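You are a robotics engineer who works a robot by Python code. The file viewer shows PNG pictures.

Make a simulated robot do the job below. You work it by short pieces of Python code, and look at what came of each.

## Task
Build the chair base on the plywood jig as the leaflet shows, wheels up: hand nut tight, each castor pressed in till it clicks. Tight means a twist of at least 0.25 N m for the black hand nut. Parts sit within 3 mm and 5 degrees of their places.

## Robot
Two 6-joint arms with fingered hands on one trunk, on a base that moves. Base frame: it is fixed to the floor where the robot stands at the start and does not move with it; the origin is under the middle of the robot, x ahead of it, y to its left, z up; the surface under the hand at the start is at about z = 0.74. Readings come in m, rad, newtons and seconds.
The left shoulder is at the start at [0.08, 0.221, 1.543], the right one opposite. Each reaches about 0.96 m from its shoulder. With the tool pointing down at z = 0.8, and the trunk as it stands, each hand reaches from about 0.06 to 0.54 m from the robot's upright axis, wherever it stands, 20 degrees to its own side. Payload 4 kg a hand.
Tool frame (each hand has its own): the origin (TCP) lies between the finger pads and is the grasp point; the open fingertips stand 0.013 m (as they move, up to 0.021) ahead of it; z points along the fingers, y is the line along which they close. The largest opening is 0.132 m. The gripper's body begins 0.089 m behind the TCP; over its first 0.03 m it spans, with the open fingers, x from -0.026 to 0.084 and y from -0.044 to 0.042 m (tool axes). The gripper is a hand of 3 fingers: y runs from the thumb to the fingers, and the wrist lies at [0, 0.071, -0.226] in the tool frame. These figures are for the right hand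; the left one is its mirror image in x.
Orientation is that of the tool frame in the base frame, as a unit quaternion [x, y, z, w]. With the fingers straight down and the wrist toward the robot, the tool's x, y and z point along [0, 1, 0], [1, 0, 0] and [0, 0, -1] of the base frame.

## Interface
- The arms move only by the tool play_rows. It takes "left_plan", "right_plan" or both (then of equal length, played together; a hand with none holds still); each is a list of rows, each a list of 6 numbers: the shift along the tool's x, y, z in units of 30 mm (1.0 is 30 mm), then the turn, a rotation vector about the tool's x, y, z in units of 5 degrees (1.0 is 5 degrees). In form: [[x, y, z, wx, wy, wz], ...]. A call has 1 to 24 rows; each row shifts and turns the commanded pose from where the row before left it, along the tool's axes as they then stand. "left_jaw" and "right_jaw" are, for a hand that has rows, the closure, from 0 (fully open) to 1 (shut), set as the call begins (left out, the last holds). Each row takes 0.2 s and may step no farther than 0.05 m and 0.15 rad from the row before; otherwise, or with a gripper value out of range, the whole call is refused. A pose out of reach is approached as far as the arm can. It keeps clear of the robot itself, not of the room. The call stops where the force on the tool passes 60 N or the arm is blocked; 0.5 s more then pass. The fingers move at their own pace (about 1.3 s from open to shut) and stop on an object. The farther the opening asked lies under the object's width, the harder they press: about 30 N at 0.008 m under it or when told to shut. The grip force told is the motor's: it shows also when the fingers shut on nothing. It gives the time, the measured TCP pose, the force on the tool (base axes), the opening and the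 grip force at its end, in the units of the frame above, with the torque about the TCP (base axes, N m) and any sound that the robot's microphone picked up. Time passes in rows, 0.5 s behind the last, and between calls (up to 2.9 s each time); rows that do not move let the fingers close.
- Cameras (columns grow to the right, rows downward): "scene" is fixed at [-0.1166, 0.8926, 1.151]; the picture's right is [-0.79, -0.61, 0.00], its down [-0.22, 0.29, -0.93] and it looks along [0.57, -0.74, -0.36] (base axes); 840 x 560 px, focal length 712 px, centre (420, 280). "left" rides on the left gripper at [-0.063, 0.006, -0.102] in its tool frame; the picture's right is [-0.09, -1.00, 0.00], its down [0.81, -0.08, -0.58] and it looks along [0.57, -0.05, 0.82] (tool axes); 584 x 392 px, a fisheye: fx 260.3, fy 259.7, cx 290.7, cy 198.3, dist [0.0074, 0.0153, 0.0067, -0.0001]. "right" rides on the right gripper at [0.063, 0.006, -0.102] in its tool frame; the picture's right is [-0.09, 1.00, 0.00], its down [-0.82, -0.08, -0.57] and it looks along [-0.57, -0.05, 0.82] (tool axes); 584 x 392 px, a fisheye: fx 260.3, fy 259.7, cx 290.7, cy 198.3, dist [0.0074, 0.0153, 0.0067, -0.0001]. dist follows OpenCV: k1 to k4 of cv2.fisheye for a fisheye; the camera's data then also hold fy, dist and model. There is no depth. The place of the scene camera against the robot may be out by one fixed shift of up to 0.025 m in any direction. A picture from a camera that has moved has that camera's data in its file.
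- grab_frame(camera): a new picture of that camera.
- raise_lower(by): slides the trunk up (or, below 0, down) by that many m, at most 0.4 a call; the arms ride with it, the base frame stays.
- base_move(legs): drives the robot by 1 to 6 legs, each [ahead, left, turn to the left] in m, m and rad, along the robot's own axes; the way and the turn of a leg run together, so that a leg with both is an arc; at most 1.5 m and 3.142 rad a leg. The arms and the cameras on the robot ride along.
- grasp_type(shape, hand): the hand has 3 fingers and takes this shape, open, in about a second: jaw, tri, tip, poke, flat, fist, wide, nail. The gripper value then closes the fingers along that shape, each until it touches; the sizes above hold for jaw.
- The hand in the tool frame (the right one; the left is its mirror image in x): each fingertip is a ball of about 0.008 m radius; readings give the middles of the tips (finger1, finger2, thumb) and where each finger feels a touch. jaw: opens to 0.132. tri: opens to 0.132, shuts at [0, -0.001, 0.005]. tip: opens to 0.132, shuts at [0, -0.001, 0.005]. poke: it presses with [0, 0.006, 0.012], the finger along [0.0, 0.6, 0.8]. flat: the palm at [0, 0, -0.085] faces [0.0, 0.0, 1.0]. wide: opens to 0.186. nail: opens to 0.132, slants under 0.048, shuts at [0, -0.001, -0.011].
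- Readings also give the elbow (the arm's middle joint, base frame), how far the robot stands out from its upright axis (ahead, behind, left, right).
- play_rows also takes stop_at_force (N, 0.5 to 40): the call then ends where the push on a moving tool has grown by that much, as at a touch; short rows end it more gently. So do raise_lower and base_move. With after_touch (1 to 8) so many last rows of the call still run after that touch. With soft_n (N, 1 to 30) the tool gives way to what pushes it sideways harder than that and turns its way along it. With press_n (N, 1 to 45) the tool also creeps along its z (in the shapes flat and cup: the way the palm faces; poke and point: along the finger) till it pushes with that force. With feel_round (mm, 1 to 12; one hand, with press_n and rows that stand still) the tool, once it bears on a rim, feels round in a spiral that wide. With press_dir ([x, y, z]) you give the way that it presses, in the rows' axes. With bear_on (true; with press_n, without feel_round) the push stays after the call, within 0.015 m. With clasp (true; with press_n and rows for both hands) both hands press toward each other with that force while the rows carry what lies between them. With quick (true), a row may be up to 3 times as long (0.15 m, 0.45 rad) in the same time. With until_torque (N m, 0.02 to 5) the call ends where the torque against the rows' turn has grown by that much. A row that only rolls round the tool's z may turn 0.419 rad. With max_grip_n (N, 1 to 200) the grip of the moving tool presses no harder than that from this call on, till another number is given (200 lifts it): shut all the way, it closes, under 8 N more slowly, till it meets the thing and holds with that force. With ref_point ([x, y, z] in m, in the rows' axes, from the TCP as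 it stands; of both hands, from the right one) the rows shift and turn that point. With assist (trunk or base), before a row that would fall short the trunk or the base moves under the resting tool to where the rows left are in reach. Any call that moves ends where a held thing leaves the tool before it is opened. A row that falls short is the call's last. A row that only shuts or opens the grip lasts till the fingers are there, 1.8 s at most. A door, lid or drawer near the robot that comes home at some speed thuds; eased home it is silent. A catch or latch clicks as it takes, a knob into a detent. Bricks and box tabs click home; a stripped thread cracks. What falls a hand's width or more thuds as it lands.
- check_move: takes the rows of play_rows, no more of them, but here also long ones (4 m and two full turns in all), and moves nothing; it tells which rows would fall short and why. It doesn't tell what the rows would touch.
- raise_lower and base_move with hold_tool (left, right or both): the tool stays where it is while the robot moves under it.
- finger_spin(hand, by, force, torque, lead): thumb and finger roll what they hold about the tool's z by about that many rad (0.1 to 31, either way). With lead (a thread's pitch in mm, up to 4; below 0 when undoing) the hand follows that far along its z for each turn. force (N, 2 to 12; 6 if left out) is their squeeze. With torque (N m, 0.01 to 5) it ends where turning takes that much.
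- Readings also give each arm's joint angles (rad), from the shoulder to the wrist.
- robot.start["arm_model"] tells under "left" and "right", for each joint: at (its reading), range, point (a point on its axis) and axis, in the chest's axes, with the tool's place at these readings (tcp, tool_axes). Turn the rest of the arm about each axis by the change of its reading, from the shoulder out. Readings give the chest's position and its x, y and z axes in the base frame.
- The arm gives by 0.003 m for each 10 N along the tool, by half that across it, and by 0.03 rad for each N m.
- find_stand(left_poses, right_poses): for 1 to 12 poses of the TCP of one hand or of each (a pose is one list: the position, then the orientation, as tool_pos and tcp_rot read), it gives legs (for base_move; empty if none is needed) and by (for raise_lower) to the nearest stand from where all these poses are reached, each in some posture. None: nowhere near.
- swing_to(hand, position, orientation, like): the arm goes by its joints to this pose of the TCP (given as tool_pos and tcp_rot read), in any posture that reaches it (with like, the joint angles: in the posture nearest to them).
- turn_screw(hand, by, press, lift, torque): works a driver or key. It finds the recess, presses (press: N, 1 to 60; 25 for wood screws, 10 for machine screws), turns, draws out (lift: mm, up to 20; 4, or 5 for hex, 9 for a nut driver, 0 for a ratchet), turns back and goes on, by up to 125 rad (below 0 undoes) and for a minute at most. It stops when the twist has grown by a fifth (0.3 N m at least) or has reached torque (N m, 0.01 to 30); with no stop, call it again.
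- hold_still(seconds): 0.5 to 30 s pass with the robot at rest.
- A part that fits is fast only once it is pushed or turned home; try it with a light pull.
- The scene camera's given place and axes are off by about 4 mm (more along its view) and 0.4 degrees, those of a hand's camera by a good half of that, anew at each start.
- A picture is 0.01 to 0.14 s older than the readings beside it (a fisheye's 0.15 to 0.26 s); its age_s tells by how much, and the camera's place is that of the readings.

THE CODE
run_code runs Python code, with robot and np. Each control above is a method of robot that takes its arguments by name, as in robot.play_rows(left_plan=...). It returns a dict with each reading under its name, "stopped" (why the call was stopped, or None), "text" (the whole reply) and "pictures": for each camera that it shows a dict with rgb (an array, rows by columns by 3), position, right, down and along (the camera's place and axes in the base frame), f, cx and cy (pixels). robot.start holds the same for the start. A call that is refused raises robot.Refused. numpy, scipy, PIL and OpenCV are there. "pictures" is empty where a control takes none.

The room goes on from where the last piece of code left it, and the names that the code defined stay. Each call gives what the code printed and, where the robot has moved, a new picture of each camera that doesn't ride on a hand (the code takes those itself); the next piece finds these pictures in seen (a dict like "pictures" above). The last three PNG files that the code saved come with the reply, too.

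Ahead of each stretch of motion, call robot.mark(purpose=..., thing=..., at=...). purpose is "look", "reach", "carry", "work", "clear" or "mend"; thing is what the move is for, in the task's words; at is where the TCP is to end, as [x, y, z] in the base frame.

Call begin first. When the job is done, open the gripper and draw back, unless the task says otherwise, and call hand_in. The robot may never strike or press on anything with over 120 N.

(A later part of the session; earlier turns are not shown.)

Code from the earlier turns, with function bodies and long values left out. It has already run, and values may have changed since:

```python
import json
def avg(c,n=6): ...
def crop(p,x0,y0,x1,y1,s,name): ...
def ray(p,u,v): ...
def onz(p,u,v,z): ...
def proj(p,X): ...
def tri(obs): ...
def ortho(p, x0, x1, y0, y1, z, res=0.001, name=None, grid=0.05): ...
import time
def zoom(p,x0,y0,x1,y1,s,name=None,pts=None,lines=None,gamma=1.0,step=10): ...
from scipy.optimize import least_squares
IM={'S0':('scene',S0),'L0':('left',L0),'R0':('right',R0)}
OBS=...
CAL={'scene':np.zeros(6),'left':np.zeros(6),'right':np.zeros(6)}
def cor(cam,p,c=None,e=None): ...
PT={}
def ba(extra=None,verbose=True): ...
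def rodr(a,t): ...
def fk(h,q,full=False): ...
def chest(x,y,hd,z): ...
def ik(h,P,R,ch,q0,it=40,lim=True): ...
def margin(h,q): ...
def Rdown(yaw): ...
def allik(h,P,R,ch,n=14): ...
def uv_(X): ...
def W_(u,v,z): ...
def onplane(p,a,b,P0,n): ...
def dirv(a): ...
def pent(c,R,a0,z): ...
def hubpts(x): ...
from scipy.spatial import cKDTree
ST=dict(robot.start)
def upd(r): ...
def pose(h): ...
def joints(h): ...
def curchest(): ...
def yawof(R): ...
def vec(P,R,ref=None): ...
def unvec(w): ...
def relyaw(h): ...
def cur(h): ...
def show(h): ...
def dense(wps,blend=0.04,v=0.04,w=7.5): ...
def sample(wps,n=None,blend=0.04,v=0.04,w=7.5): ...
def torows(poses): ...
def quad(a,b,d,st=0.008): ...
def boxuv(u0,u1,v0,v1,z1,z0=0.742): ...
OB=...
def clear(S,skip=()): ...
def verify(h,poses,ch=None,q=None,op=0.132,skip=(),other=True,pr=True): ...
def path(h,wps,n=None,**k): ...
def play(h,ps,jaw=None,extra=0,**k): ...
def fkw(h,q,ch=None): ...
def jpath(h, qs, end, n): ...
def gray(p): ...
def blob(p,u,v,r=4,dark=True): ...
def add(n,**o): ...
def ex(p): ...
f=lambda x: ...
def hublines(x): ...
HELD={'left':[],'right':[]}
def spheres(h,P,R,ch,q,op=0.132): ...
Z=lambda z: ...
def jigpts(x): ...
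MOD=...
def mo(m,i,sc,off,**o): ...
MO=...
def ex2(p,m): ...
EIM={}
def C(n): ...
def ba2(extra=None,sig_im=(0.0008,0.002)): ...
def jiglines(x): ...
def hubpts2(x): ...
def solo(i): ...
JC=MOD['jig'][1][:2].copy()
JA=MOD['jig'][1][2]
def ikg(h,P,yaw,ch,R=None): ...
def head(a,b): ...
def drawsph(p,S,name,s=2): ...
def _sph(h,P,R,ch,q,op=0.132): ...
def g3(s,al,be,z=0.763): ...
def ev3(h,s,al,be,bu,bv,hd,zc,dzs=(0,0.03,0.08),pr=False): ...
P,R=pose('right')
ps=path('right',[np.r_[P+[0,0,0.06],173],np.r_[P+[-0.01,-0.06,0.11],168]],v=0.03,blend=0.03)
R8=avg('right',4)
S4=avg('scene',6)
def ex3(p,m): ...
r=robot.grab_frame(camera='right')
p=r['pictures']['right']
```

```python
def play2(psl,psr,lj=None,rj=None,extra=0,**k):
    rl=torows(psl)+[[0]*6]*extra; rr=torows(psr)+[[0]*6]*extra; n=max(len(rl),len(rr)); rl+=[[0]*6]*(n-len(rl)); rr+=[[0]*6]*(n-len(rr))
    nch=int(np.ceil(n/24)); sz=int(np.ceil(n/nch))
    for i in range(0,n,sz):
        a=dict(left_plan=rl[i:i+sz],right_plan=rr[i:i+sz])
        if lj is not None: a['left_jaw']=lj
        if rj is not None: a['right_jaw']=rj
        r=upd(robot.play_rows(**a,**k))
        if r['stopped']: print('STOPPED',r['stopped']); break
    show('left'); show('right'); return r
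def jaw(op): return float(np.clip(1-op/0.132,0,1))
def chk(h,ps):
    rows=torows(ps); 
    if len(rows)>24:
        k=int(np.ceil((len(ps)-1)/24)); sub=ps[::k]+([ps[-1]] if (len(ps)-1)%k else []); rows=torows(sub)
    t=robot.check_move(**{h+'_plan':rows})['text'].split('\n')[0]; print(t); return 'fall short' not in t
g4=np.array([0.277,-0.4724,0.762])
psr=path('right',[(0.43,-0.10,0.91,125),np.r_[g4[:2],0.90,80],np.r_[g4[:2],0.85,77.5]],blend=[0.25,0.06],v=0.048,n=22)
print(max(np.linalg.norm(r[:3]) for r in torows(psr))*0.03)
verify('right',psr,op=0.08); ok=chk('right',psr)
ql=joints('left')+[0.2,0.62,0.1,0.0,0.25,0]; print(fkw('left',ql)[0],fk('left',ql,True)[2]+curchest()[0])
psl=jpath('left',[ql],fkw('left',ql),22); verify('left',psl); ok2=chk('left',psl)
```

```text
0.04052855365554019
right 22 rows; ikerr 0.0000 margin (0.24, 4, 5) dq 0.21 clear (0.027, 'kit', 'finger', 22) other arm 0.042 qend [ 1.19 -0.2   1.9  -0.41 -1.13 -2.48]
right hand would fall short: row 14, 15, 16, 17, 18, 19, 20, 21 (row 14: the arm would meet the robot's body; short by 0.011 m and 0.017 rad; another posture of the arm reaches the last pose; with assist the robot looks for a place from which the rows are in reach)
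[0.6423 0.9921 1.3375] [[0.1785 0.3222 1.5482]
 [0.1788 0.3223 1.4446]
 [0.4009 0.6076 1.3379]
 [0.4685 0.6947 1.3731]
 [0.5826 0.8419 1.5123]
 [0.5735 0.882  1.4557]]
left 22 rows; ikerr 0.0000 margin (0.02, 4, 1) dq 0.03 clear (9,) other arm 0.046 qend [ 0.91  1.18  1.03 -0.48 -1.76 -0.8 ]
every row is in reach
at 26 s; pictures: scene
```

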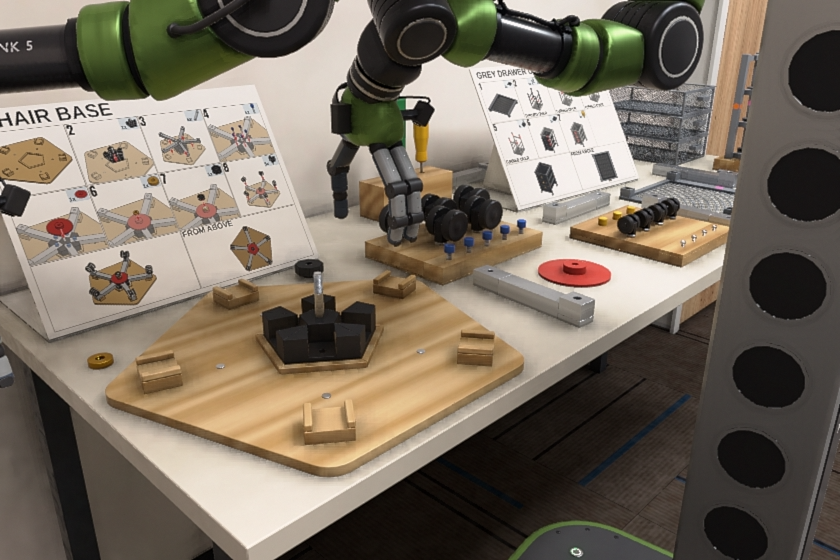

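```python
def pol(h,r,a,z,yaw):
    c,Rc=curchest(); sh=c+Rc@np.array([0.075,0.221*(1 if h=='left' else -1),0]); return np.r_[(sh+r*dirv(a))[:2],z,yaw]
def qtrace(h,ps,ch=None,q=None):
    ch=curchest() if ch is None else ch; q=joints(h) if q is None else q; Q=[]
    for P,R in ps: q,e=ik(h,P,R,ch,q); Q.append(q)
    return np.array(Q)
psr=path('right',[pol('right',0.44,25,0.90,140),pol('right',0.43,-15,0.895,115),pol('right',0.42,-50,0.88,92),pol('right',0.395,-72,0.865,79),np.r_[g4[:2],0.835,77.5]],blend=[0.2,0.2,0.2,0.04],v=0.048,n=22)
print(max(np.linalg.norm(r[:3]) for r in torows(psr))*0.03); print(qtrace('right',psr)[::2])
verify('right',psr,op=0.07); ok=chk('right',psr)
```

```text
0.04930208977447102
[[-1.2113  0.2202  1.5712 -0.6894 -1.6362 -1.827 ]
 [-1.0904  0.1558  1.6567 -0.688  -1.6479 -1.8483]
 [-0.8806  0.088   1.7417 -0.6809 -1.6396 -1.8896]
 [-0.6533  0.0428  1.7944 -0.6687 -1.6118 -1.9394]
 [-0.4148  0.012   1.827  -0.6502 -1.569  -1.9993]
 [-0.1692 -0.0142  1.8512 -0.6228 -1.5123 -2.0731]
 [ 0.0807 -0.0317  1.8616 -0.5915 -1.4534 -2.1459]
 [ 0.3315 -0.0505  1.8684 -0.5584 -1.3945 -2.2153]
 [ 0.5853 -0.0716  1.873  -0.5199 -1.3314 -2.2903]
 [ 0.8415 -0.0874  1.8674 -0.477  -1.2656 -2.369 ]
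 [ 1.099  -0.1315  1.8789 -0.4243 -1.1875 -2.4609]
 [ 1.1892 -0.2029  1.8583 -0.4215 -1.0886 -2.4561]]
right 22 rows; ikerr 0.0000 margin (0.36, 4, 1) dq 0.13 clear (0.012, 'kit', 'finger', 22) other arm 0.042 qend [ 1.19 -0.2   1.86 -0.42 -1.09 -2.46]
every row is in reach
at 26 s; pictures: scene
```

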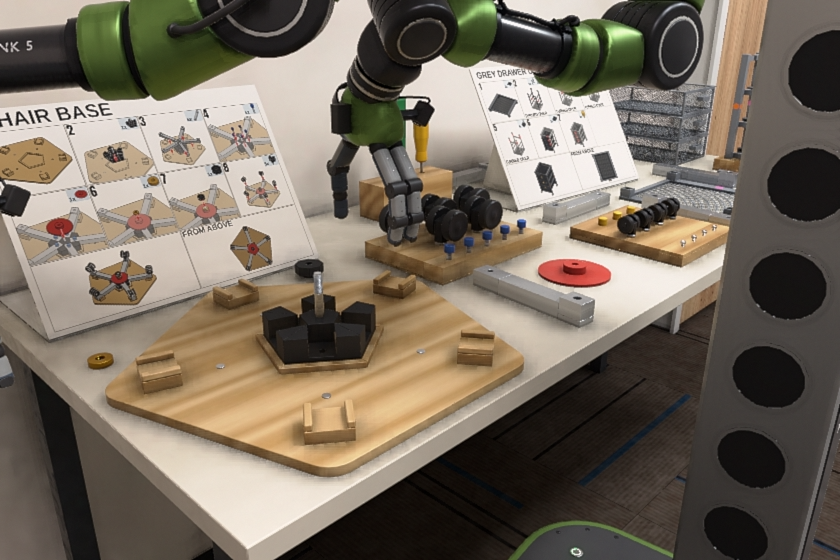

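```python
psr=path('right',[pol('right',0.44,25,0.90,140),pol('right',0.43,-15,0.895,115),pol('right',0.42,-50,0.88,92),pol('right',0.395,-72,0.87,79),np.r_[g4[:2],0.845,77.5]],blend=[0.2,0.2,0.2,0.04],v=0.048,n=22)
if chk('right',psr):
    robot.mark(purpose='reach',thing='leg',at=g4.tolist())
    r=play2(psl,psr,rj=jaw(0.06),extra=2); print(pose('right')[0]-psr[-1][0])
    R9=avg('right',4); IM['R9']=('right',R9); zoom(C('R9'),0,0,584,392,3,'a.png',gamma=0.9,step=20)
```

```text
every row is in reach
left P [0.6398 0.9911 1.3398] yaw 4.00 tilt [ 41.26 -34.58] F [-1.2, 0.3, -0.9] T [-0.01, 0.0, 0.01] w 0.1317 g 0.1 q [ 0.92  1.17  1.07 -0.48 -1.78 -0.82]
right P [ 0.2768 -0.4707  0.8488] yaw 77.60 tilt [-0.28  0.61] F [-0.7, -0.2, -0.3] T [0.02, 0.0, -0.01] w 0.0594 g 0.1 q [ 1.19 -0.21  1.91 -0.42 -1.12 -2.48]
[-0.0002  0.0017  0.0038]
at 32 s; pictures: scene, a.png
```

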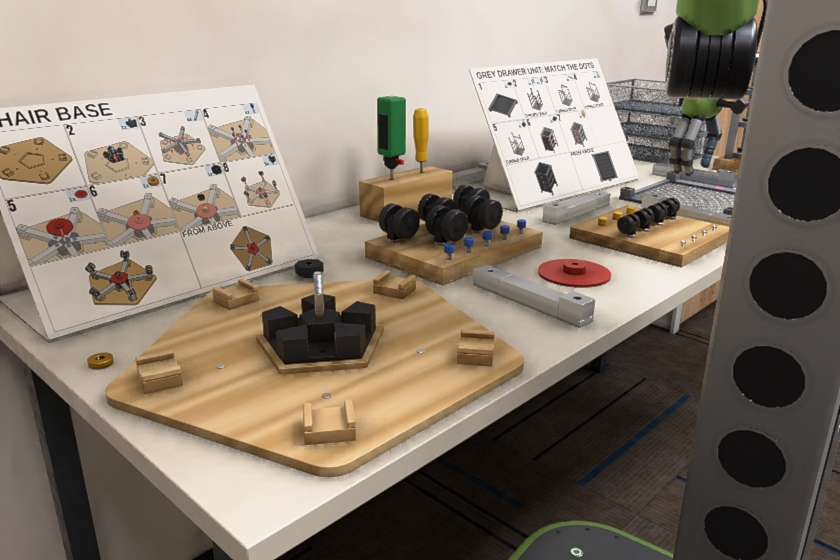

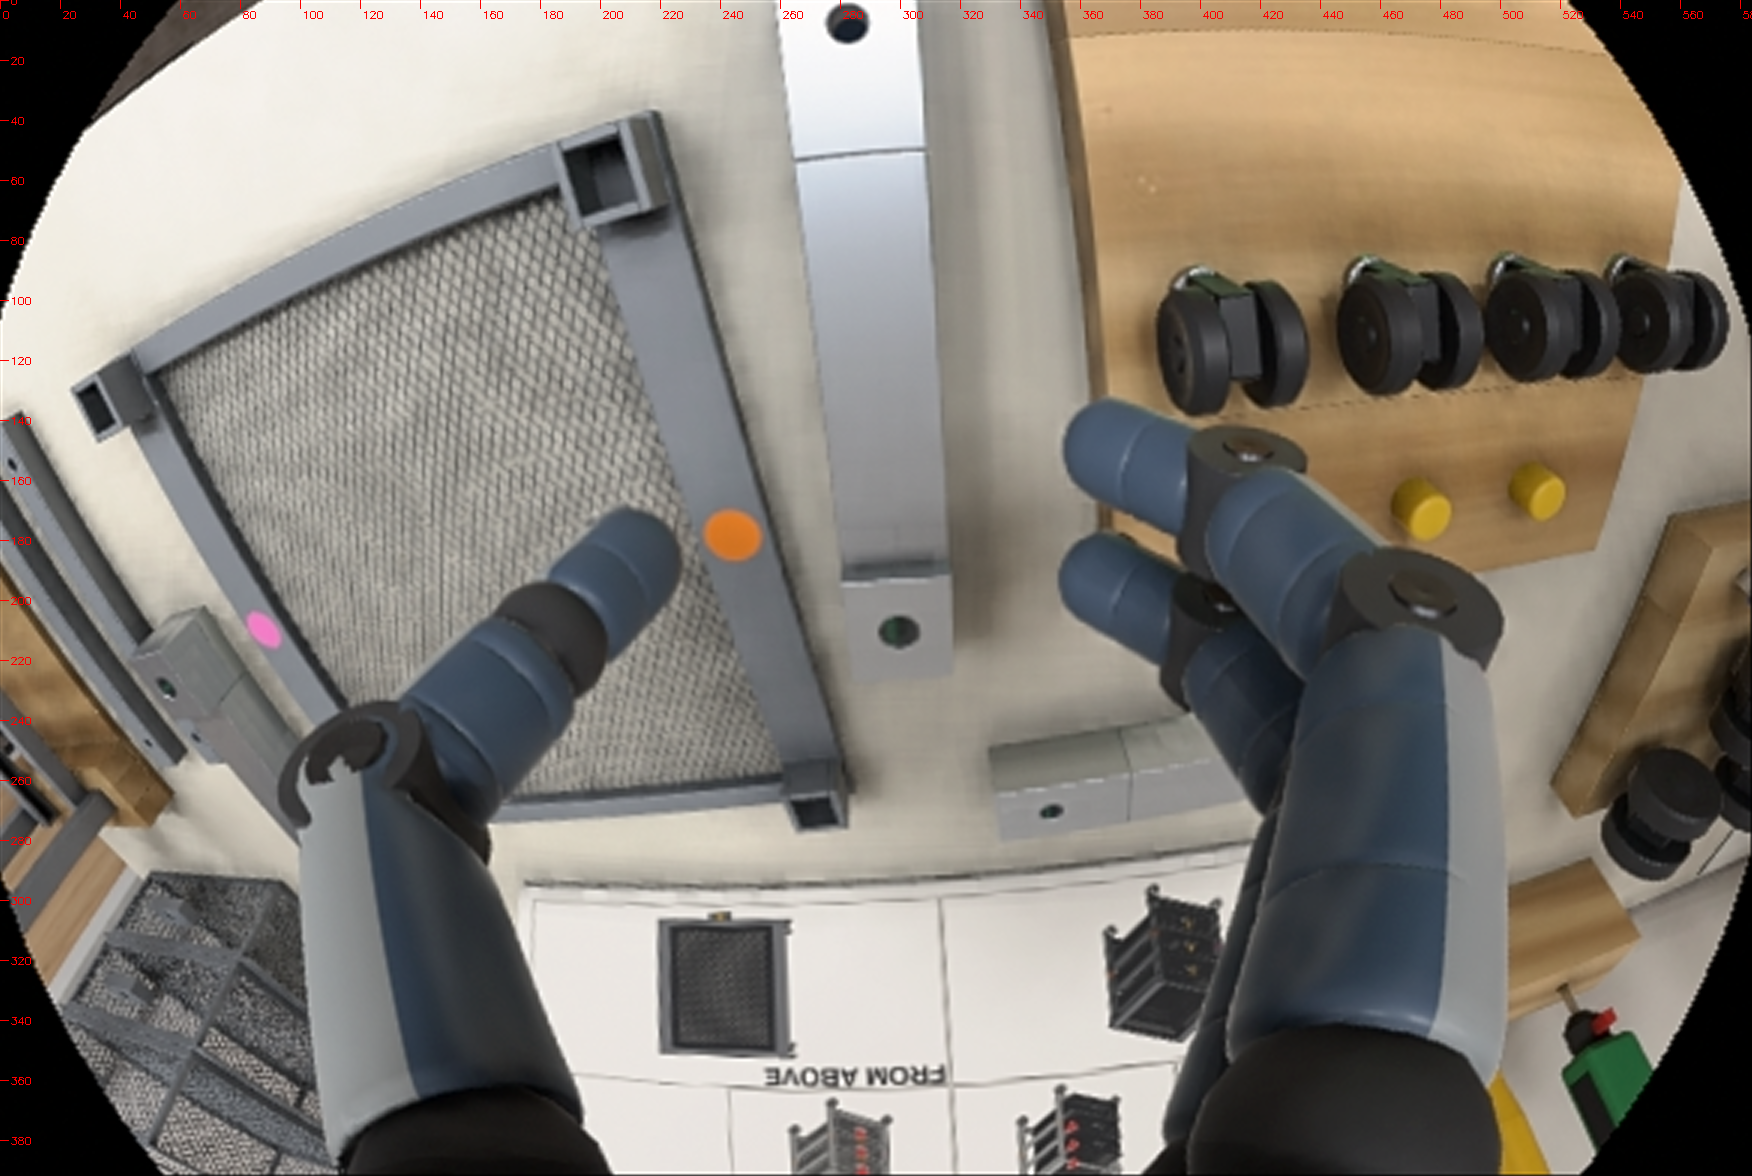

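```python
def cmdpose(h):
    import re
    def tips(row):
        t=robot.check_move(**{h+'_plan':[row]})['text']; s=t[t.index('(base frame):',t.index(h+' fingertips'))+13:].split('\n')[0]; return np.array(json.loads(s))
    a=tips([0]*6); x=(tips([120,0,0,0,0,0])-a).mean(0)/3.6; y=(tips([0,120,0,0,0,0])-a).mean(0)/3.6; z=(tips([0,0,120,0,0,0])-a).mean(0)/3.6
    u,_,vt=np.linalg.svd(np.c_[x,y,z]); R=u@vt; return (a-np.array(ST[h+'_fingertips'])@R.T).mean(0),R
Pc,Rc_=cmdpose('right'); print(vec(Pc,Rc_),cur('right'))
zoom(C('R9'),240,0,350,240,6,'a.png',gamma=1.8); zoom(C('R1'),430,80,550,135,14,'b.png',gamma=1.5); zoom(C('S0'),465,255,605,335,12,'c.png',gamma=1.0)
```

```text
Traceback (most recent call last):
  File "code33", line 8, in <module>
    Pc,Rc_=cmdpose('right'); print(vec(Pc,Rc_),cur('right'))
           ~~~~~~~^^^^^^^^^
  File "code33", line 6, in cmdpose
    a=tips([0]*6); x=(tips([120,0,0,0,0,0])-a).mean(0)/3.6; y=(tips([0,120,0,0,0,0])-a).mean(0)/3.6; z=(tips([0,0,120,0,0,0])-a).mean(0)/3.6
                      ~~~~^^^^^^^^^^^^^^^^^
  File "code33", line 5, in tips
    t=robot.check_move(**{h+'_plan':[row]})['text']; s=t[t.index('(base frame):',t.index(h+' fingertips'))+13:].split('\n')[0]; return np.array(json.loads(s))
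      ~~~~~~~~~~~~~~~~^^^^^^^^^^^^^^^^^^^^^
Refused: 120 is not a number from -50 to 50
at 32 s; pictures: scene
```

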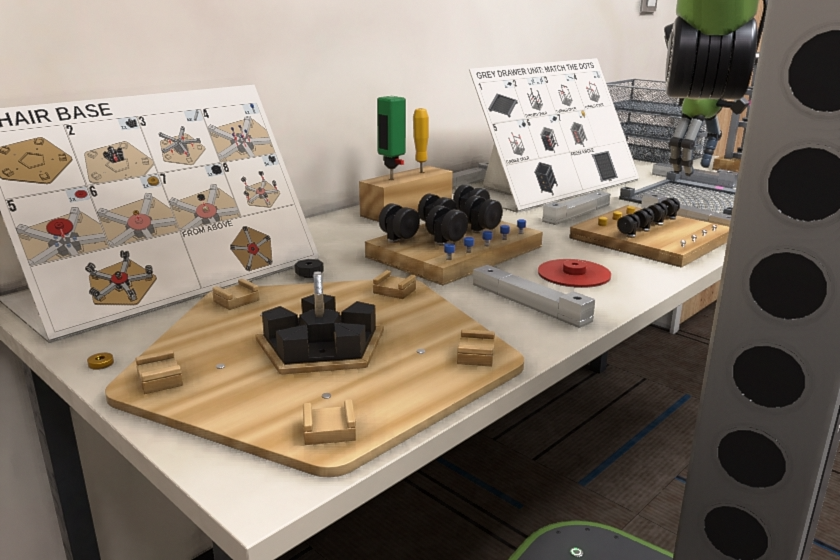

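```python
def cmdpose(h):
    def tips(row):
        t=robot.check_move(**{h+'_plan':[row]})['text']; s=t[t.index('(base frame):',t.index(h+' fingertips'))+13:].split('\n')[0]; return np.array(json.loads(s))
    a=tips([0]*6); ax=[(tips([50*(i==k) for i in range(6)])-a).mean(0)/1.5 for k in range(3)]
    u,_,vt=np.linalg.svd(np.array(ax).T); R=u@vt; return (a-np.array(ST[h+'_fingertips'])@R.T).mean(0),R
t0=time.time(); Pc,Rc_=cmdpose('right'); print(vec(Pc,Rc_),cur('right'),time.time()-t0)
zoom(C('R9'),240,0,350,240,6,'a.png',gamma=1.8); zoom(C('R1'),430,80,550,135,14,'b.png',gamma=1.5); zoom(C('S0'),465,255,605,335,12,'c.png',gamma=1.0)
```

```text
[ 0.2773 -0.4712  0.85   77.534  -0.2705  0.1844] [ 0.2768 -0.4707  0.8488 77.5981 -0.2799  0.6068] 5.152673721313477
at 32 s; pictures: scene, a.png, b.png, c.png
```

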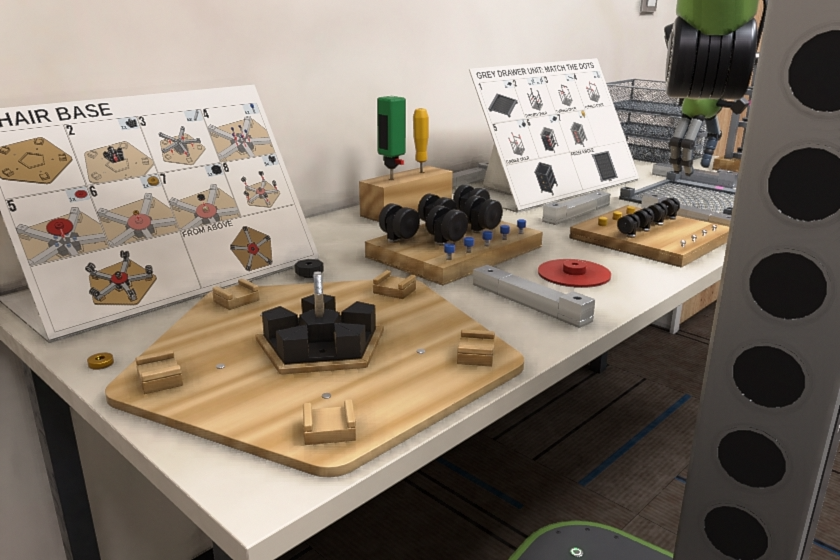

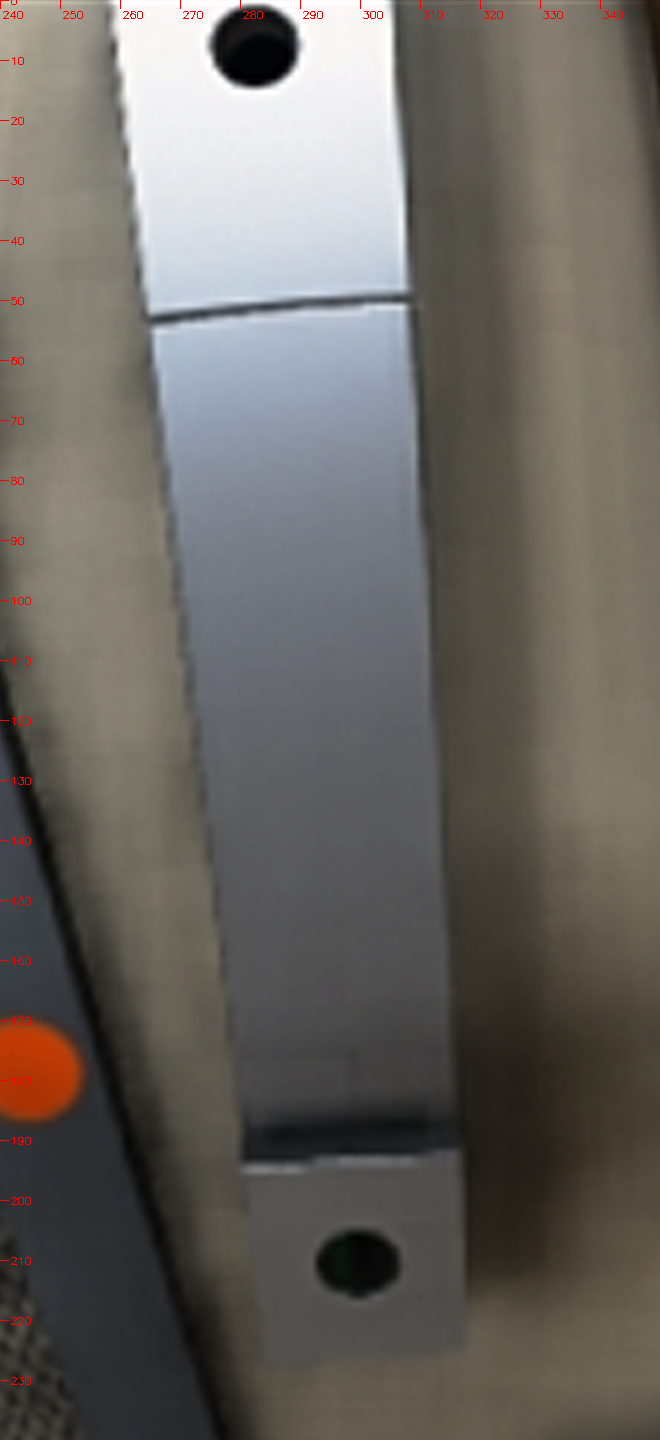

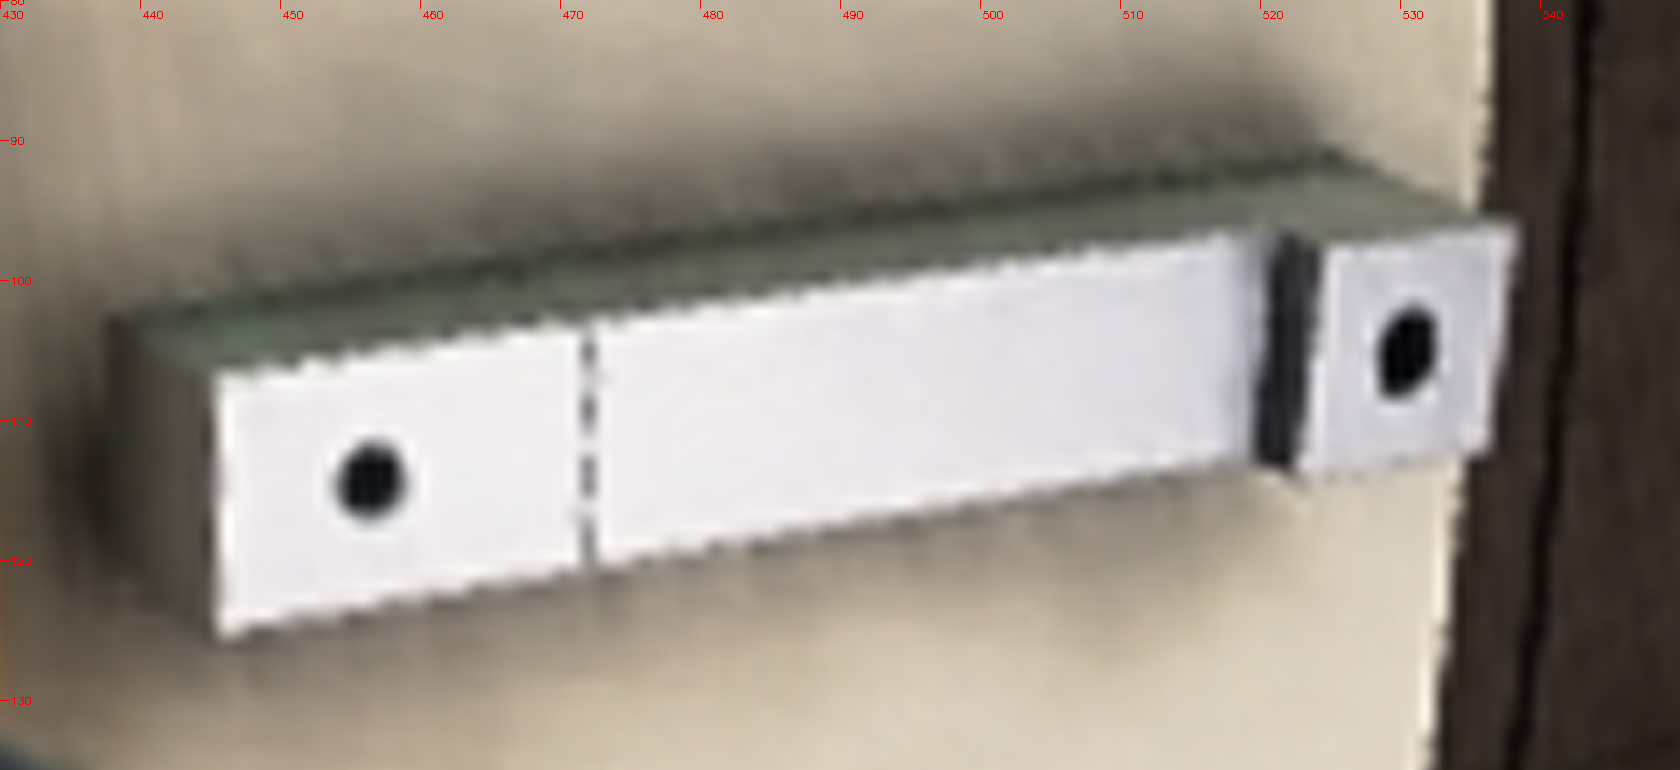

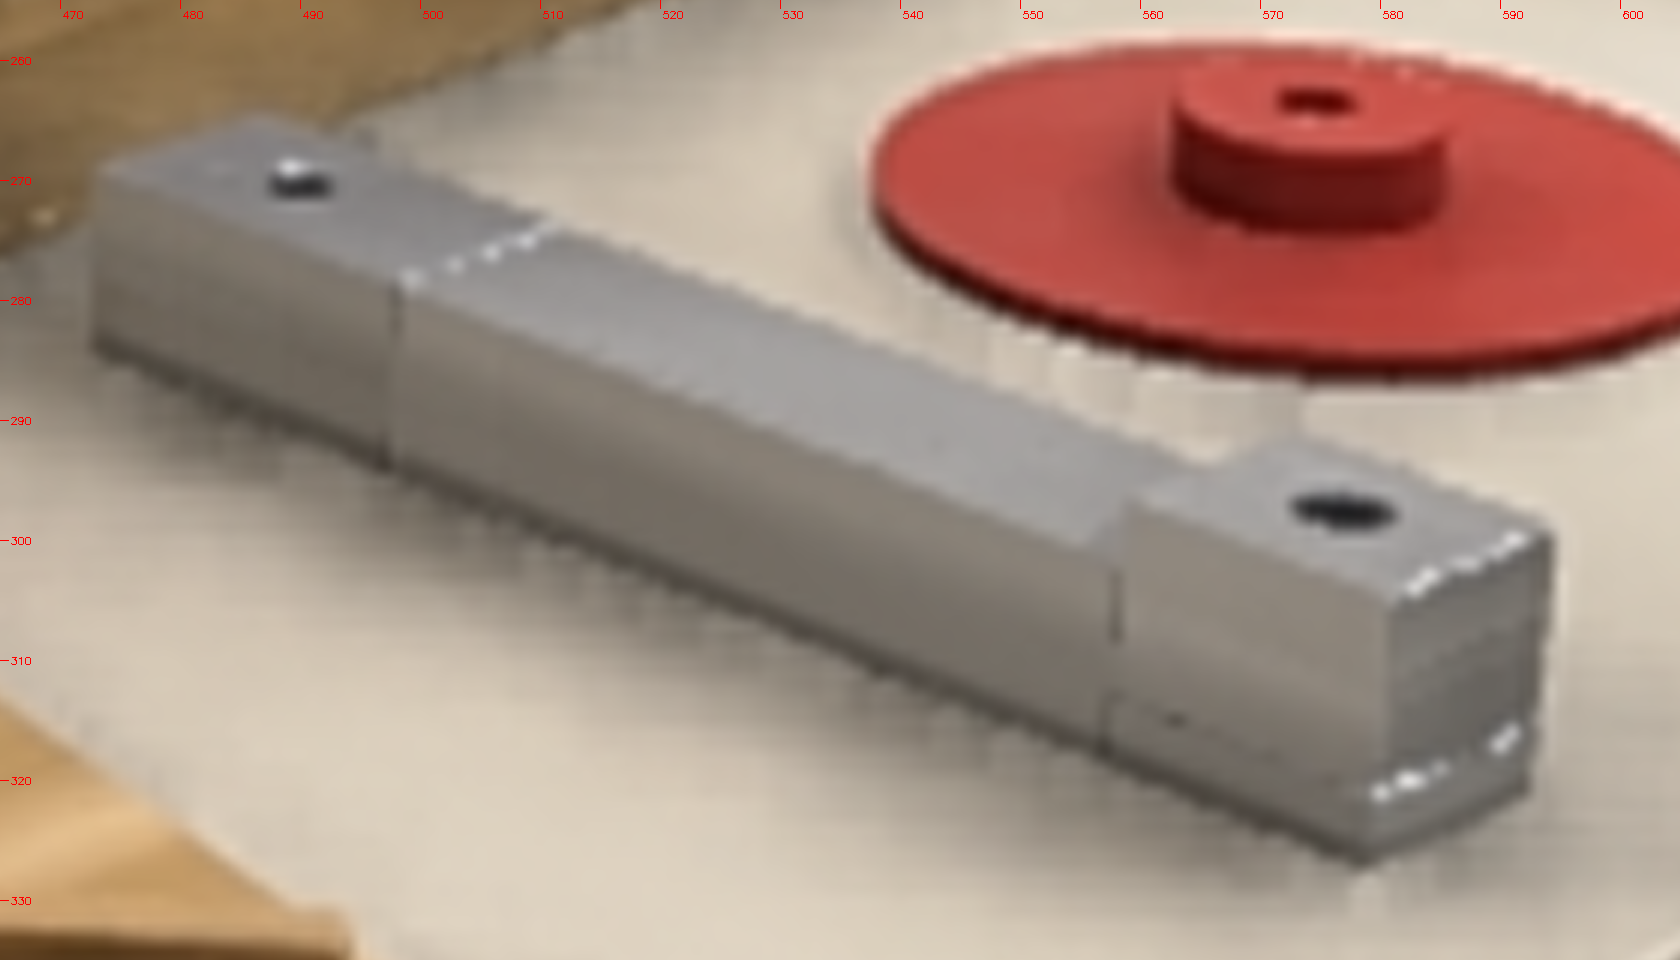

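```python
def legD(pose3,sh,z0):
    px,py,psi=pose3; w,h,hs,e0,se,b0,ds,e1=sh; c=np.array([px,py,z0]); n=dirv(psi); t=dirv(psi+90); D={'pin':c+Z(h),'soc':c+ds*n+Z(hs)}
    for sn,s in(('p',1),('m',-1)):
        b=c+s*w*t
        D.update({'it'+sn:b-e0*n+Z(h),'ib'+sn:b-e0*n,'se'+sn:b+se*n+Z(h),'sl'+sn:b+b0*n+Z(h),'st'+sn:b+b0*n+Z(hs),'ot'+sn:b+e1*n+Z(hs),'ob'+sn:b+e1*n})
    return D
def legpts(x): return legD(x[:3],x[4:],x[3])
sh0=[.015,.024,.031,.02,.028,.14,.158,.176]
MOD['leg1']=[legpts,np.r_[PT['leg1p'][:2],168,.7447,sh0]]; MOD['leg4']=[legpts,np.r_[.194,-.454,-12.5,.7447,sh0]]; MOD['leg2']=[legpts,np.r_[PT['leg2p'][:2],83,.7447,sh0]]
mo('leg1','S0',12,(465,255),itm=(97,168),itp=(262,113),ibm=(93,348),obm=(1367,868),obp=(1530,792),otm=(1390,603),otp=(1555,532),stm=(1127,498),stp=(1291,435),pin=(299,182),soc=(1343,511),sem=(398,283))
mo('leg1','R1',14,(430,80),itp=(213,374),itm=(218,640),ibp=(112,318),pin=(371,481),soc=(1408,353),otp=(1520,226),otm=(1488,452),stp=(1322,243),stm=(1302,482),sep=(589,322),sem=(589,574),obp=(1335,152))
mo('leg1','R2',1,(0,0),pin=OBS['leg1p']['R2'])
mo('leg4','R9',6,(240,0),pin=(255,45),soc=(358,1263),sem=(149,322),sep=(411,298),stm=(241,1166),stp=(463,1153),otm=(262,1368),otp=(467,1350))
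mo('leg4','R0',1,(0,0),soc=(180.3,295.7)); mo('leg4','S0',1,(0,0),pin=(728.8,216.6))
for i in('S0','R0'): mo('leg2',i,1,(0,0),pin=OBS['leg2p'][i],soc=OBS['leg2s'][i])
mo('leg2','R9',3,(0,0),pin=(1051,811))
for n in['leg1p','leg1s','leg2p','leg2s']: del OBS[n]
add('drv',R9=(521,329.7))
LAG={'R1','R2','R3','R4','R6','R8'}
import inspect
def ba3(extra):
    names=[n for n in OBS if len(OBS[n])>=2]; mods=list(MOD)
    X0=[PT[n] if n in PT else tri([(C(i),*uv) for i,uv in OBS[n].items()])[0] for n in names]
    byim={i:([(k,OBS[n][i]) for k,n in enumerate(names) if i in OBS[n]],[(m,n,uv) for m,j,n,uv in MO if j==i]) for i in IM}
    byim={i:v for i,v in byim.items() if v[0] or v[1]}; hi=[i for i in byim if IM[i][0]!='scene']
    sz=np.cumsum([18+6*len(hi)]+[len(MOD[m][1]) for m in mods]); x0=np.r_[CAL['scene'],CAL['left'],CAL['right'],np.concatenate([EIM.get(i,np.zeros(6)) for i in hi]),np.concatenate([MOD[m][1] for m in mods]),np.ravel(X0)]
    cache={}
    def mp(m,v):
        key=(m,v.tobytes())
        if key not in cache: cache[key]=MOD[m][0](v)
        return cache[key]
    def res(x):
        cal={'scene':x[:6],'left':x[6:12],'right':x[12:18]}; E=dict(zip(hi,x[18:sz[0]].reshape(-1,6))); X=x[sz[-1]:].reshape(-1,3); r=[]; mv={m:x[sz[k]:sz[k+1]] for k,m in enumerate(mods)}; D={m:mp(m,mv[m]) for m in mods}
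        for i,(a,b) in byim.items():
            p=cor(IM[i][0],IM[i][1],cal[IM[i][0]],E.get(i))
            W=[X[k] for k,_ in a]+[D[m][n] for m,n,_ in b]; uv=[u for _,u in a]+[u for _,_,u in b]
            r.append(((proj(p,np.array(W))-np.array(uv))/(0.35 if IM[i][0]=='scene' else 0.45)).ravel())
        r+=[x[:3]/0.015,x[3:6]/0.006,x[6:9]/0.002,x[9:12]/0.004,x[12:15]/0.002,x[15:18]/0.004]+[e/np.repeat((0.002,0.004) if i in LAG else (0.0004,0.001),3) for i,e in E.items()]
        r.append(np.array(extra(dict(zip(names,X)),mv)))
        return np.concatenate(r)
    s=least_squares(res,x0,x_scale='jac',loss='soft_l1',f_scale=2,max_nfev=20); x=s.x
    CAL.update(scene=x[:6],left=x[6:12],right=x[12:18]); EIM.update(zip(hi,x[18:sz[0]].reshape(-1,6)))
    for k,m in enumerate(mods): MOD[m][1]=x[sz[k]:sz[k+1]]; print(m,MOD[m][1])
    for n,X in zip(names,x[sz[-1]:].reshape(-1,3)): PT[n]=X
    for i,(a,b) in byim.items():
        e={names[k]:proj(C(i),PT[names[k]])[0]-uv for k,uv in a}; e.update({m+'.'+n:proj(C(i),mp(m,MOD[m][1])[n])[0]-uv for m,n,uv in b})
        print(i,'rms %.2f'%np.sqrt(np.mean(np.square(list(e.values())))),(EIM.get(i,np.zeros(1))*1000).round(1),{k:v.round(1).tolist() for k,v in e.items() if np.abs(v).max()>1.3})
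    print(CAL)
def ex4(p,m):
    r=[(p[f'pin{k}'][2]-p['pin4'][2])/.0003 for k in(1,2,3,5)]+[(p['drv'][2]-p['ydrv'][2])/.0005,(p['drv'][2]-p['tb'][2])/.001,(p['leaf2'][2]-p['leaf_out'][2])/.002]
    sh=lambda x:np.r_[x[3],x[5]-x[4],x[6],x[7]-x[4],x[8],x[9]]
    for k in m:
        if k.startswith('hub'):
            r+=[(m[k][8]-0.0215)/0.001]
            if k!='hub0': r+=list((sh(m[k])-sh(m['hub0']))/0.00005)
        if k.startswith('leg') and k!='leg1': r+=list((m[k][4:12]-m['leg1'][4:12])/0.00005)
        if k in('leg1','leg2','leg3','leg4','leg5'): r+=[(m[k][3]-m['hub0'][4])/0.0002]
    return r+[(m['hub2'][4]-m['jig'][3])/0.0003]
t0=time.time(); ba3(ex4); print(time.time()-t0)
```

```text
jig [ 0.4414  0.3557 -7.136   0.7563  0.1195  0.0812  0.0719  0.0068  0.1658  0.2037  0.0234  0.0163  0.0137  0.0206]
hub0 [  0.7473   0.0022 158.9275   0.0712   0.7448   0.7822   0.0157   0.758    0.0215   0.043 ]
hub1 [  0.4392   0.3565 172.4241   0.0712   0.7829   0.8202   0.0157   0.796    0.0215   0.043   -1.3736  -0.386 ]
hub2 [  0.4413   0.3561 172.7502   0.0712   0.7563   0.7936   0.0158   0.7694   0.0215   0.043 ]
leg1 [  0.3956   0.051  168.0352   0.7448   0.0148   0.0241   0.0316   0.0202   0.0304   0.1393   0.157    0.1749]
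leg4 [  0.1954  -0.4517 -13.212    0.7449   0.0148   0.0241   0.0316   0.0202   0.0304   0.1393   0.157    0.1749]
leg2 [ 0.4531 -0.4594 82.8279  0.7448  0.0148  0.0241  0.0316  0.0202  0.0304  0.1393  0.157   0.1749]
S0 rms 0.35 [0.] {'jig.ni2': [-1.3, 0.2]}
L0 rms 0.20 [ 0.  -0.  -0.  -0.1  0.2  0.1] {}
R0 rms 0.27 [ 0.  -0.  -0.  -0.3 -0.1 -0.4] {}
R1 rms 0.30 [ 1.2  0.   1.  -3.2 -3.   0.6] {}
R2 rms 0.41 [-0.   1.4  2.   0.7 -1.  -0.1] {}
R3 rms 0.48 [ 0.1  0.1  0.1 -2.2 -1.5 -0.1] {'hub0.h1': [-1.4, 0.9]}
R4 rms 0.31 [-0.6  0.1 -0.1 -2.   1.3  1.5] {}
R6 rms 0.72 [ 0.  -0.6 -1.9  3.8 -4.3 -1.8] {'washer': [-1.6, 0.5], 'jig.s0': [-1.6, 0.6], 'jig.s2': [2.1, 1.3]}
S2 rms 0.51 [0.] {'hub1.t3': [-0.5, -1.3]}
R7 rms 0.47 [ 0.  -0.  -0.1  0.3  0.7  0.6] {'jig.cb1im': [1.6, -1.0]}
R8 rms 0.60 [-0.1  0.4  3.8 -2.2  3.7 -1.2] {'jig.cb1im': [2.9, -0.7], 'hub2.ot2p': [-0.3, -1.7]}
S4 rms 0.32 [0.] {}
R9 rms 0.34 [-0.1  0.   0.   0.1 -0.4  0.1] {}
{'scene': array([-0.0038,  0.0063,  0.0061, -0.0084,  0.0066, -0.0018]), 'left': array([ 0.0003, -0.0001, -0.0002, -0.0008,  0.0028,  0.0014]), 'right': array([ 0.0002,  0.0018,  0.0012, -0.0024, -0.0025,  0.0036])}
12.936033487319946
at 32 s; pictures: none, as the robot has not moved
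```

```python
CMD={'left':None,'right':(Pc,Rc_)}
def cmd(h):
    if CMD[h] is None: CMD[h]=cmdpose(h)
    return CMD[h]
def curc(h): return vec(*cmd(h),relyaw(h))
def path(h,wps,n=None,**k):
    w=sample([curc(h)]+list(wps),n,**k); ps=[unvec(x) for x in w]; ps[0]=cmd(h); return ps
def err(h):
    if CMD[h] is not None: d=cur(h)-curc(h); print('  meas-cmd mm',(d[:3]*1000).round(1),'deg',d[3:].round(2))
def play(h,ps,jaw=None,extra=0,**k):
    rows=torows(ps)+[[0]*6]*extra; nch=int(np.ceil(len(rows)/24)); sz=int(np.ceil(len(rows)/nch)); CMD[h]=ps[-1]
    for i in range(0,len(rows),sz):
        a={h+'_plan':rows[i:i+sz]}
        if jaw is not None: a[h+'_jaw']=jaw
        try: r=upd(robot.play_rows(**a,**k))
        except Exception: CMD[h]=None; raise
        if r['stopped']: print('STOPPED',r['stopped']); CMD[h]=None; break
    if 'press_n' in k or 'soft_n' in k: CMD[h]=None
    notes(r); show(h); err(h); return r
KNOWN=('clock','left_','right_','trunk travel','robot x','stands out','chest ','right joints','left joints')
def notes(r):
    for l in r['text'].split('\n'):
        if l.strip() and not l.startswith(KNOWN): print('  >>',l)
def grip(h,j,n=1,**k):
    r=upd(robot.play_rows(**{h+'_plan':[[0]*6]*n,h+'_jaw':j},**k)); notes(r); show(h); print('  tips',r[h+'_fingertips'],'touch',r.get(h+'_touch')); return r
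def snap(n,cam,k=4):
    p=avg(cam,k); IM[n]=(cam,p); return C(n)
LSH=MOD['leg1'][1][4:12].copy(); ZT=0.7448
def leglines(D): return [[D[k] for k in('itp','slp','slm','itm','itp')],[D[k] for k in('stp','otp','otm','stm','stp')],[D['sep'],D['sem']],[D[k] for k in('ibp','obp','obm','ibm','ibp')]]
l=MOD['leg4'][1]; g4=np.r_[l[:2],0.764]+0.082*dirv(l[2]); y4=l[2]+90; print(g4,y4)
ps=path('right',[np.r_[g4[:2],0.81,y4],np.r_[g4,y4]],v=0.022)
verify('right',ps,op=0.042,skip=('kit','mesh'))
if chk('right',ps):
    robot.mark(purpose='reach',thing='leg',at=g4.tolist())
    play('right',ps,jaw=jaw(0.042))
    if not ST['stopped'] and abs(ST['right_force'][2])<4: grip('right',0.9)
    p=snap('R10','right'); zoom(p,0,0,584,392,3,'a.png',step=20,lines=leglines(legpts(l)))
```

```text
[ 0.2753 -0.4704  0.764 ] 76.78795920971889
right 6 rows; ikerr 0.0000 margin (0.55, 5, 1) dq 0.06 clear (9,) other arm 0.320 qend [ 1.19 -0.19  1.63 -0.49 -0.91 -2.33]
every row is in reach
right P [ 0.2738 -0.4722  0.7632] yaw 77.14 tilt [-0.1   0.13] F [-0.2, 0.2, -0.5] T [0.02, 0.0, 0.02] w 0.0417 g 0.1 q [ 1.2  -0.18  1.63 -0.48 -0.9  -2.35]
  meas-cmd mm [-1.5 -1.8 -0.8] deg [ 0.35 -0.1   0.13]
right P [ 0.2738 -0.472   0.7628] yaw 77.14 tilt [-0.09  0.24] F [-0.6, 0.0, -0.1] T [0.01, 0.0, 0.02] w 0.0279 g 29.9 q [ 1.2  -0.18  1.63 -0.48 -0.9  -2.35]
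  tips [[0.0124, 0.0224, 0.005], [-0.0121, 0.0227, 0.0053], [0.0002, -0.0194, 0.0013]] touch [[0.0125, 0.0171, 0.0053], [-0.0107, 0.0175, 0.0043], [-0.0002, -0.0123, 0.0034]]
at 35 s; pictures: scene, a.png
```

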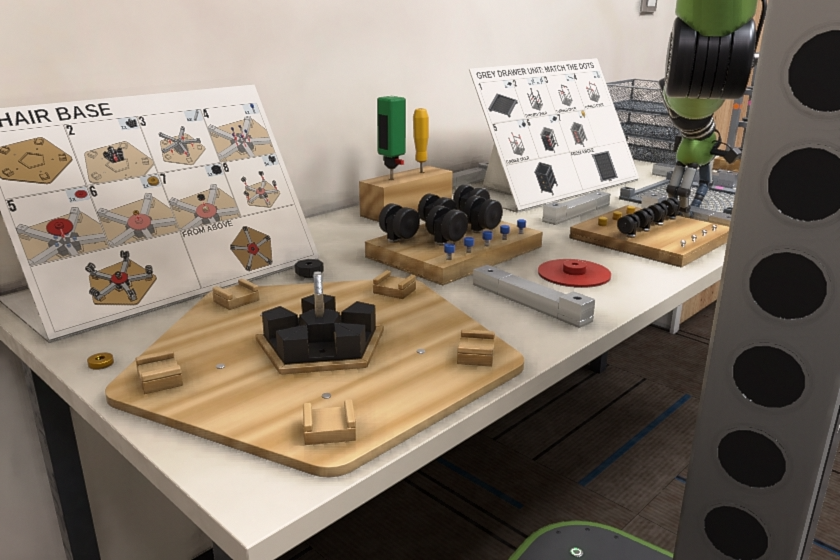

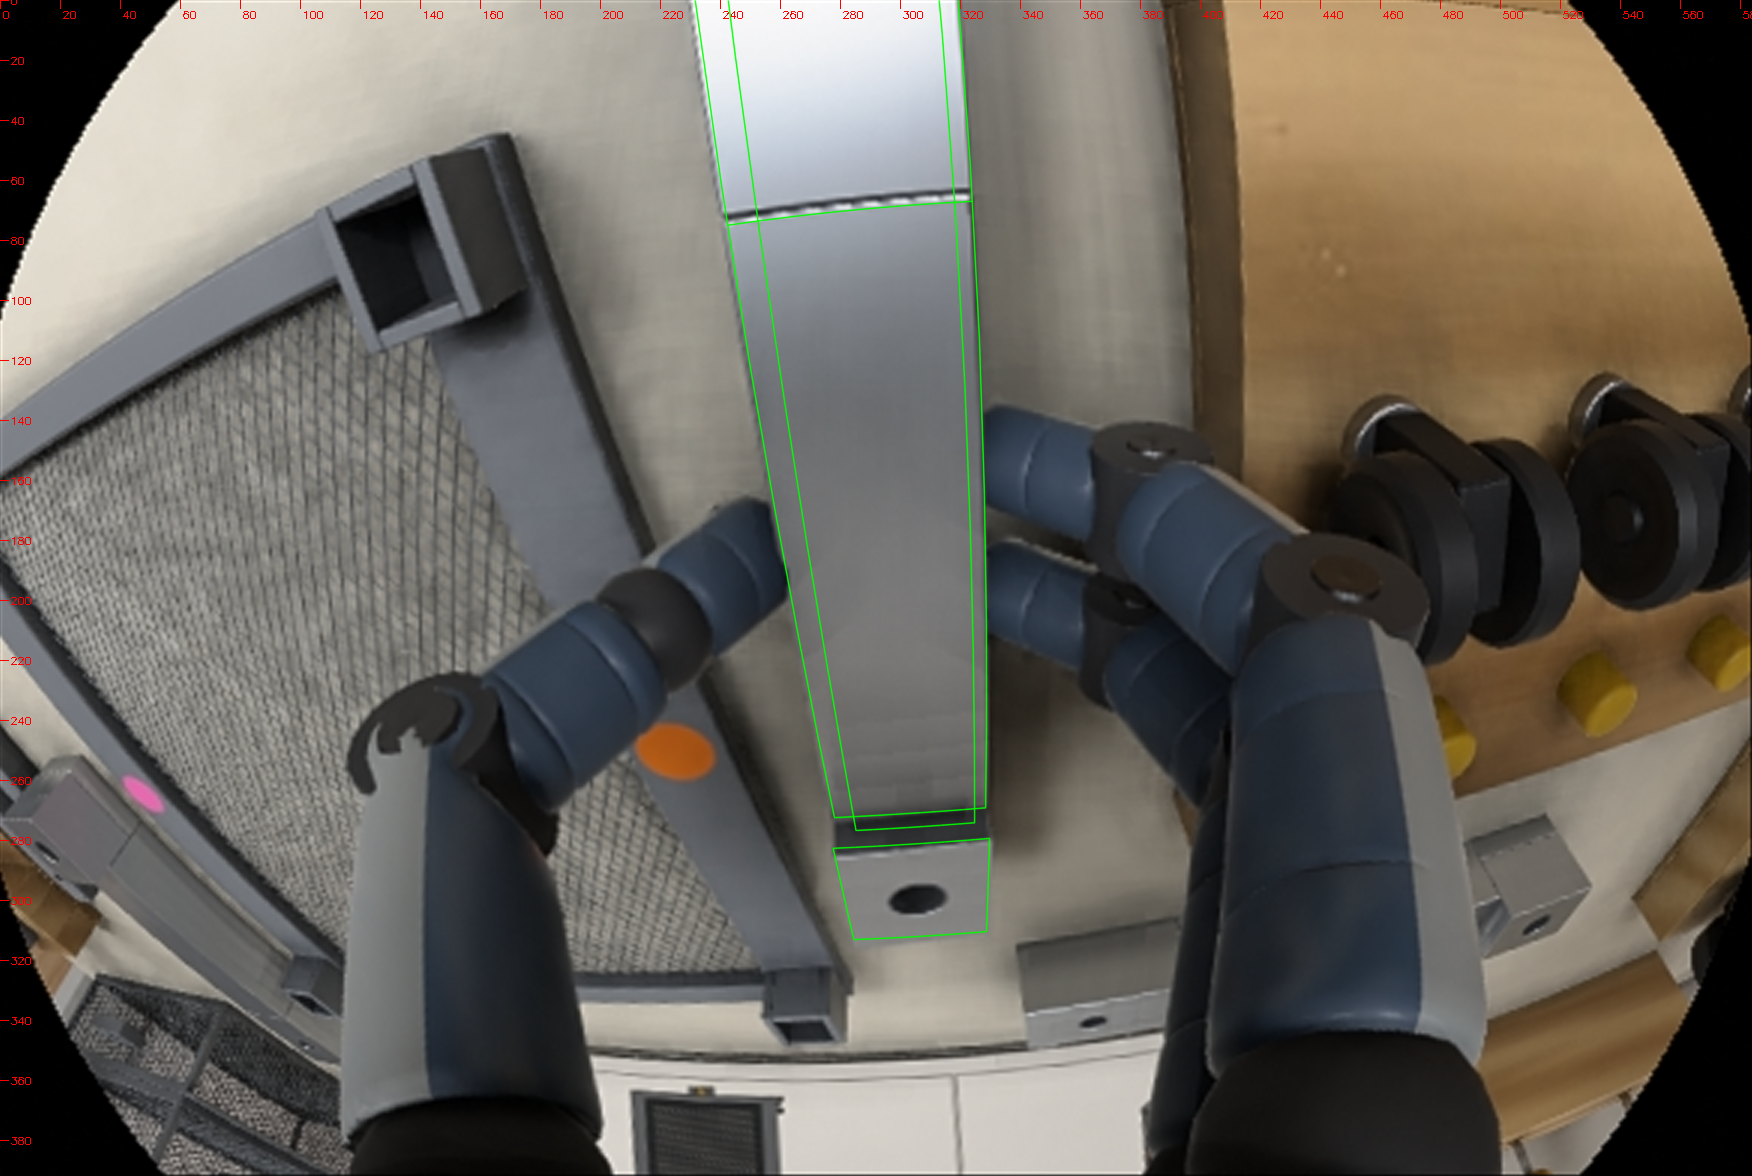

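```python
OB['stud']=np.array([np.r_[0.441,0.356,z] for z in np.arange(0.79,0.85,0.004)]); OB['hub']=np.array([np.r_[0.441,0.356,0.794]+r*dirv(a) for r in(.02,.04,.06) for a in range(0,360,12)]); TR={k:cKDTree(v) for k,v in OB.items()}
def hold_leg(h,l):
    P,R=pose(h); Rl=np.c_[dirv(l[2]),dirv(l[2]+90),Z(1)]; o=np.r_[l[:2],l[3]]
    GR[h]=(R.T@(o-P),R.T@Rl); HELD[h]=[(R.T@(o+Rl@[s,0,0.014]-P),0.018) for s in np.linspace(-0.005,0.16,9)]
GR={}
def slotpose(k,dz=0,dr=0):
    H=MOD['hub2'][1]; a=JA+72*k; return np.r_[H[:2],H[7]+dz]+(0.043+dr)*dirv(a),np.c_[dirv(a),dirv(a+90),Z(1)]
def tcp_for(h,o,Rl,ref):
    t,Rg=GR[h]; R=Rl@Rg.T; return vec(o-R@t,R,ref)
JA=-7.17
hold_leg('right',MOD['leg4'][1]); print(GR['right'])
w=tcp_for('right',*slotpose(2,0.033),227); print(w)
c=curc('right')
ps=path('right',[np.r_[c[:2],0.815,77],pol('right',0.41,-69,0.87,82),pol('right',0.41,-40,0.90,105),pol('right',0.41,5,0.905,150),pol('right',0.43,50,0.90,200),np.r_[w[:2]+[-0.004,-0.01],0.875,225],w],blend=[0.03,0.1,0.2,0.2,0.15,0.04],v=0.045)
verify('right',ps[2:],q=qtrace('right',ps)[2],op=0.03); print(qtrace('right',ps)[::3]); ok=chk('right',ps)
```

```text
(array([0.0809, 0.0024, 0.0182]), array([[-1.    , -0.0062,  0.0037],
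       [-0.0062,  1.    , -0.0024],
       [-0.0037, -0.0025, -1.    ]]))
[  0.3522   0.4423   0.8203 227.1845  -0.0437  -0.2524]
right 27 rows; ikerr 0.0000 margin (0.51, 5, 22) dq 0.17 clear (0.005, 'hub', 'held', 27) other arm 0.198 qend [-1.33  0.43  1.04 -0.42 -0.88 -2.46]
[[ 1.19   -0.1859  1.6334 -0.4879 -0.906  -2.3347]
 [ 1.1218 -0.1334  1.8421 -0.4179 -1.1414 -2.4681]
 [ 0.7891 -0.1102  1.9227 -0.4396 -1.2655 -2.4454]
 [ 0.4377 -0.1332  1.9795 -0.4558 -1.3134 -2.4236]
 [ 0.0791 -0.1424  1.9989 -0.4651 -1.3323 -2.4087]
 [-0.2711 -0.1334  1.9924 -0.4566 -1.3279 -2.4236]
 [-0.6137 -0.12    1.9759 -0.4412 -1.3123 -2.4491]
 [-0.9262 -0.0421  1.8846 -0.4267 -1.2876 -2.4706]
 [-1.1662  0.1249  1.6639 -0.4107 -1.2212 -2.4876]
 [-1.3293  0.3615  1.2717 -0.3984 -1.0493 -2.494 ]]
every row is in reach
at 35 s; pictures: scene
```

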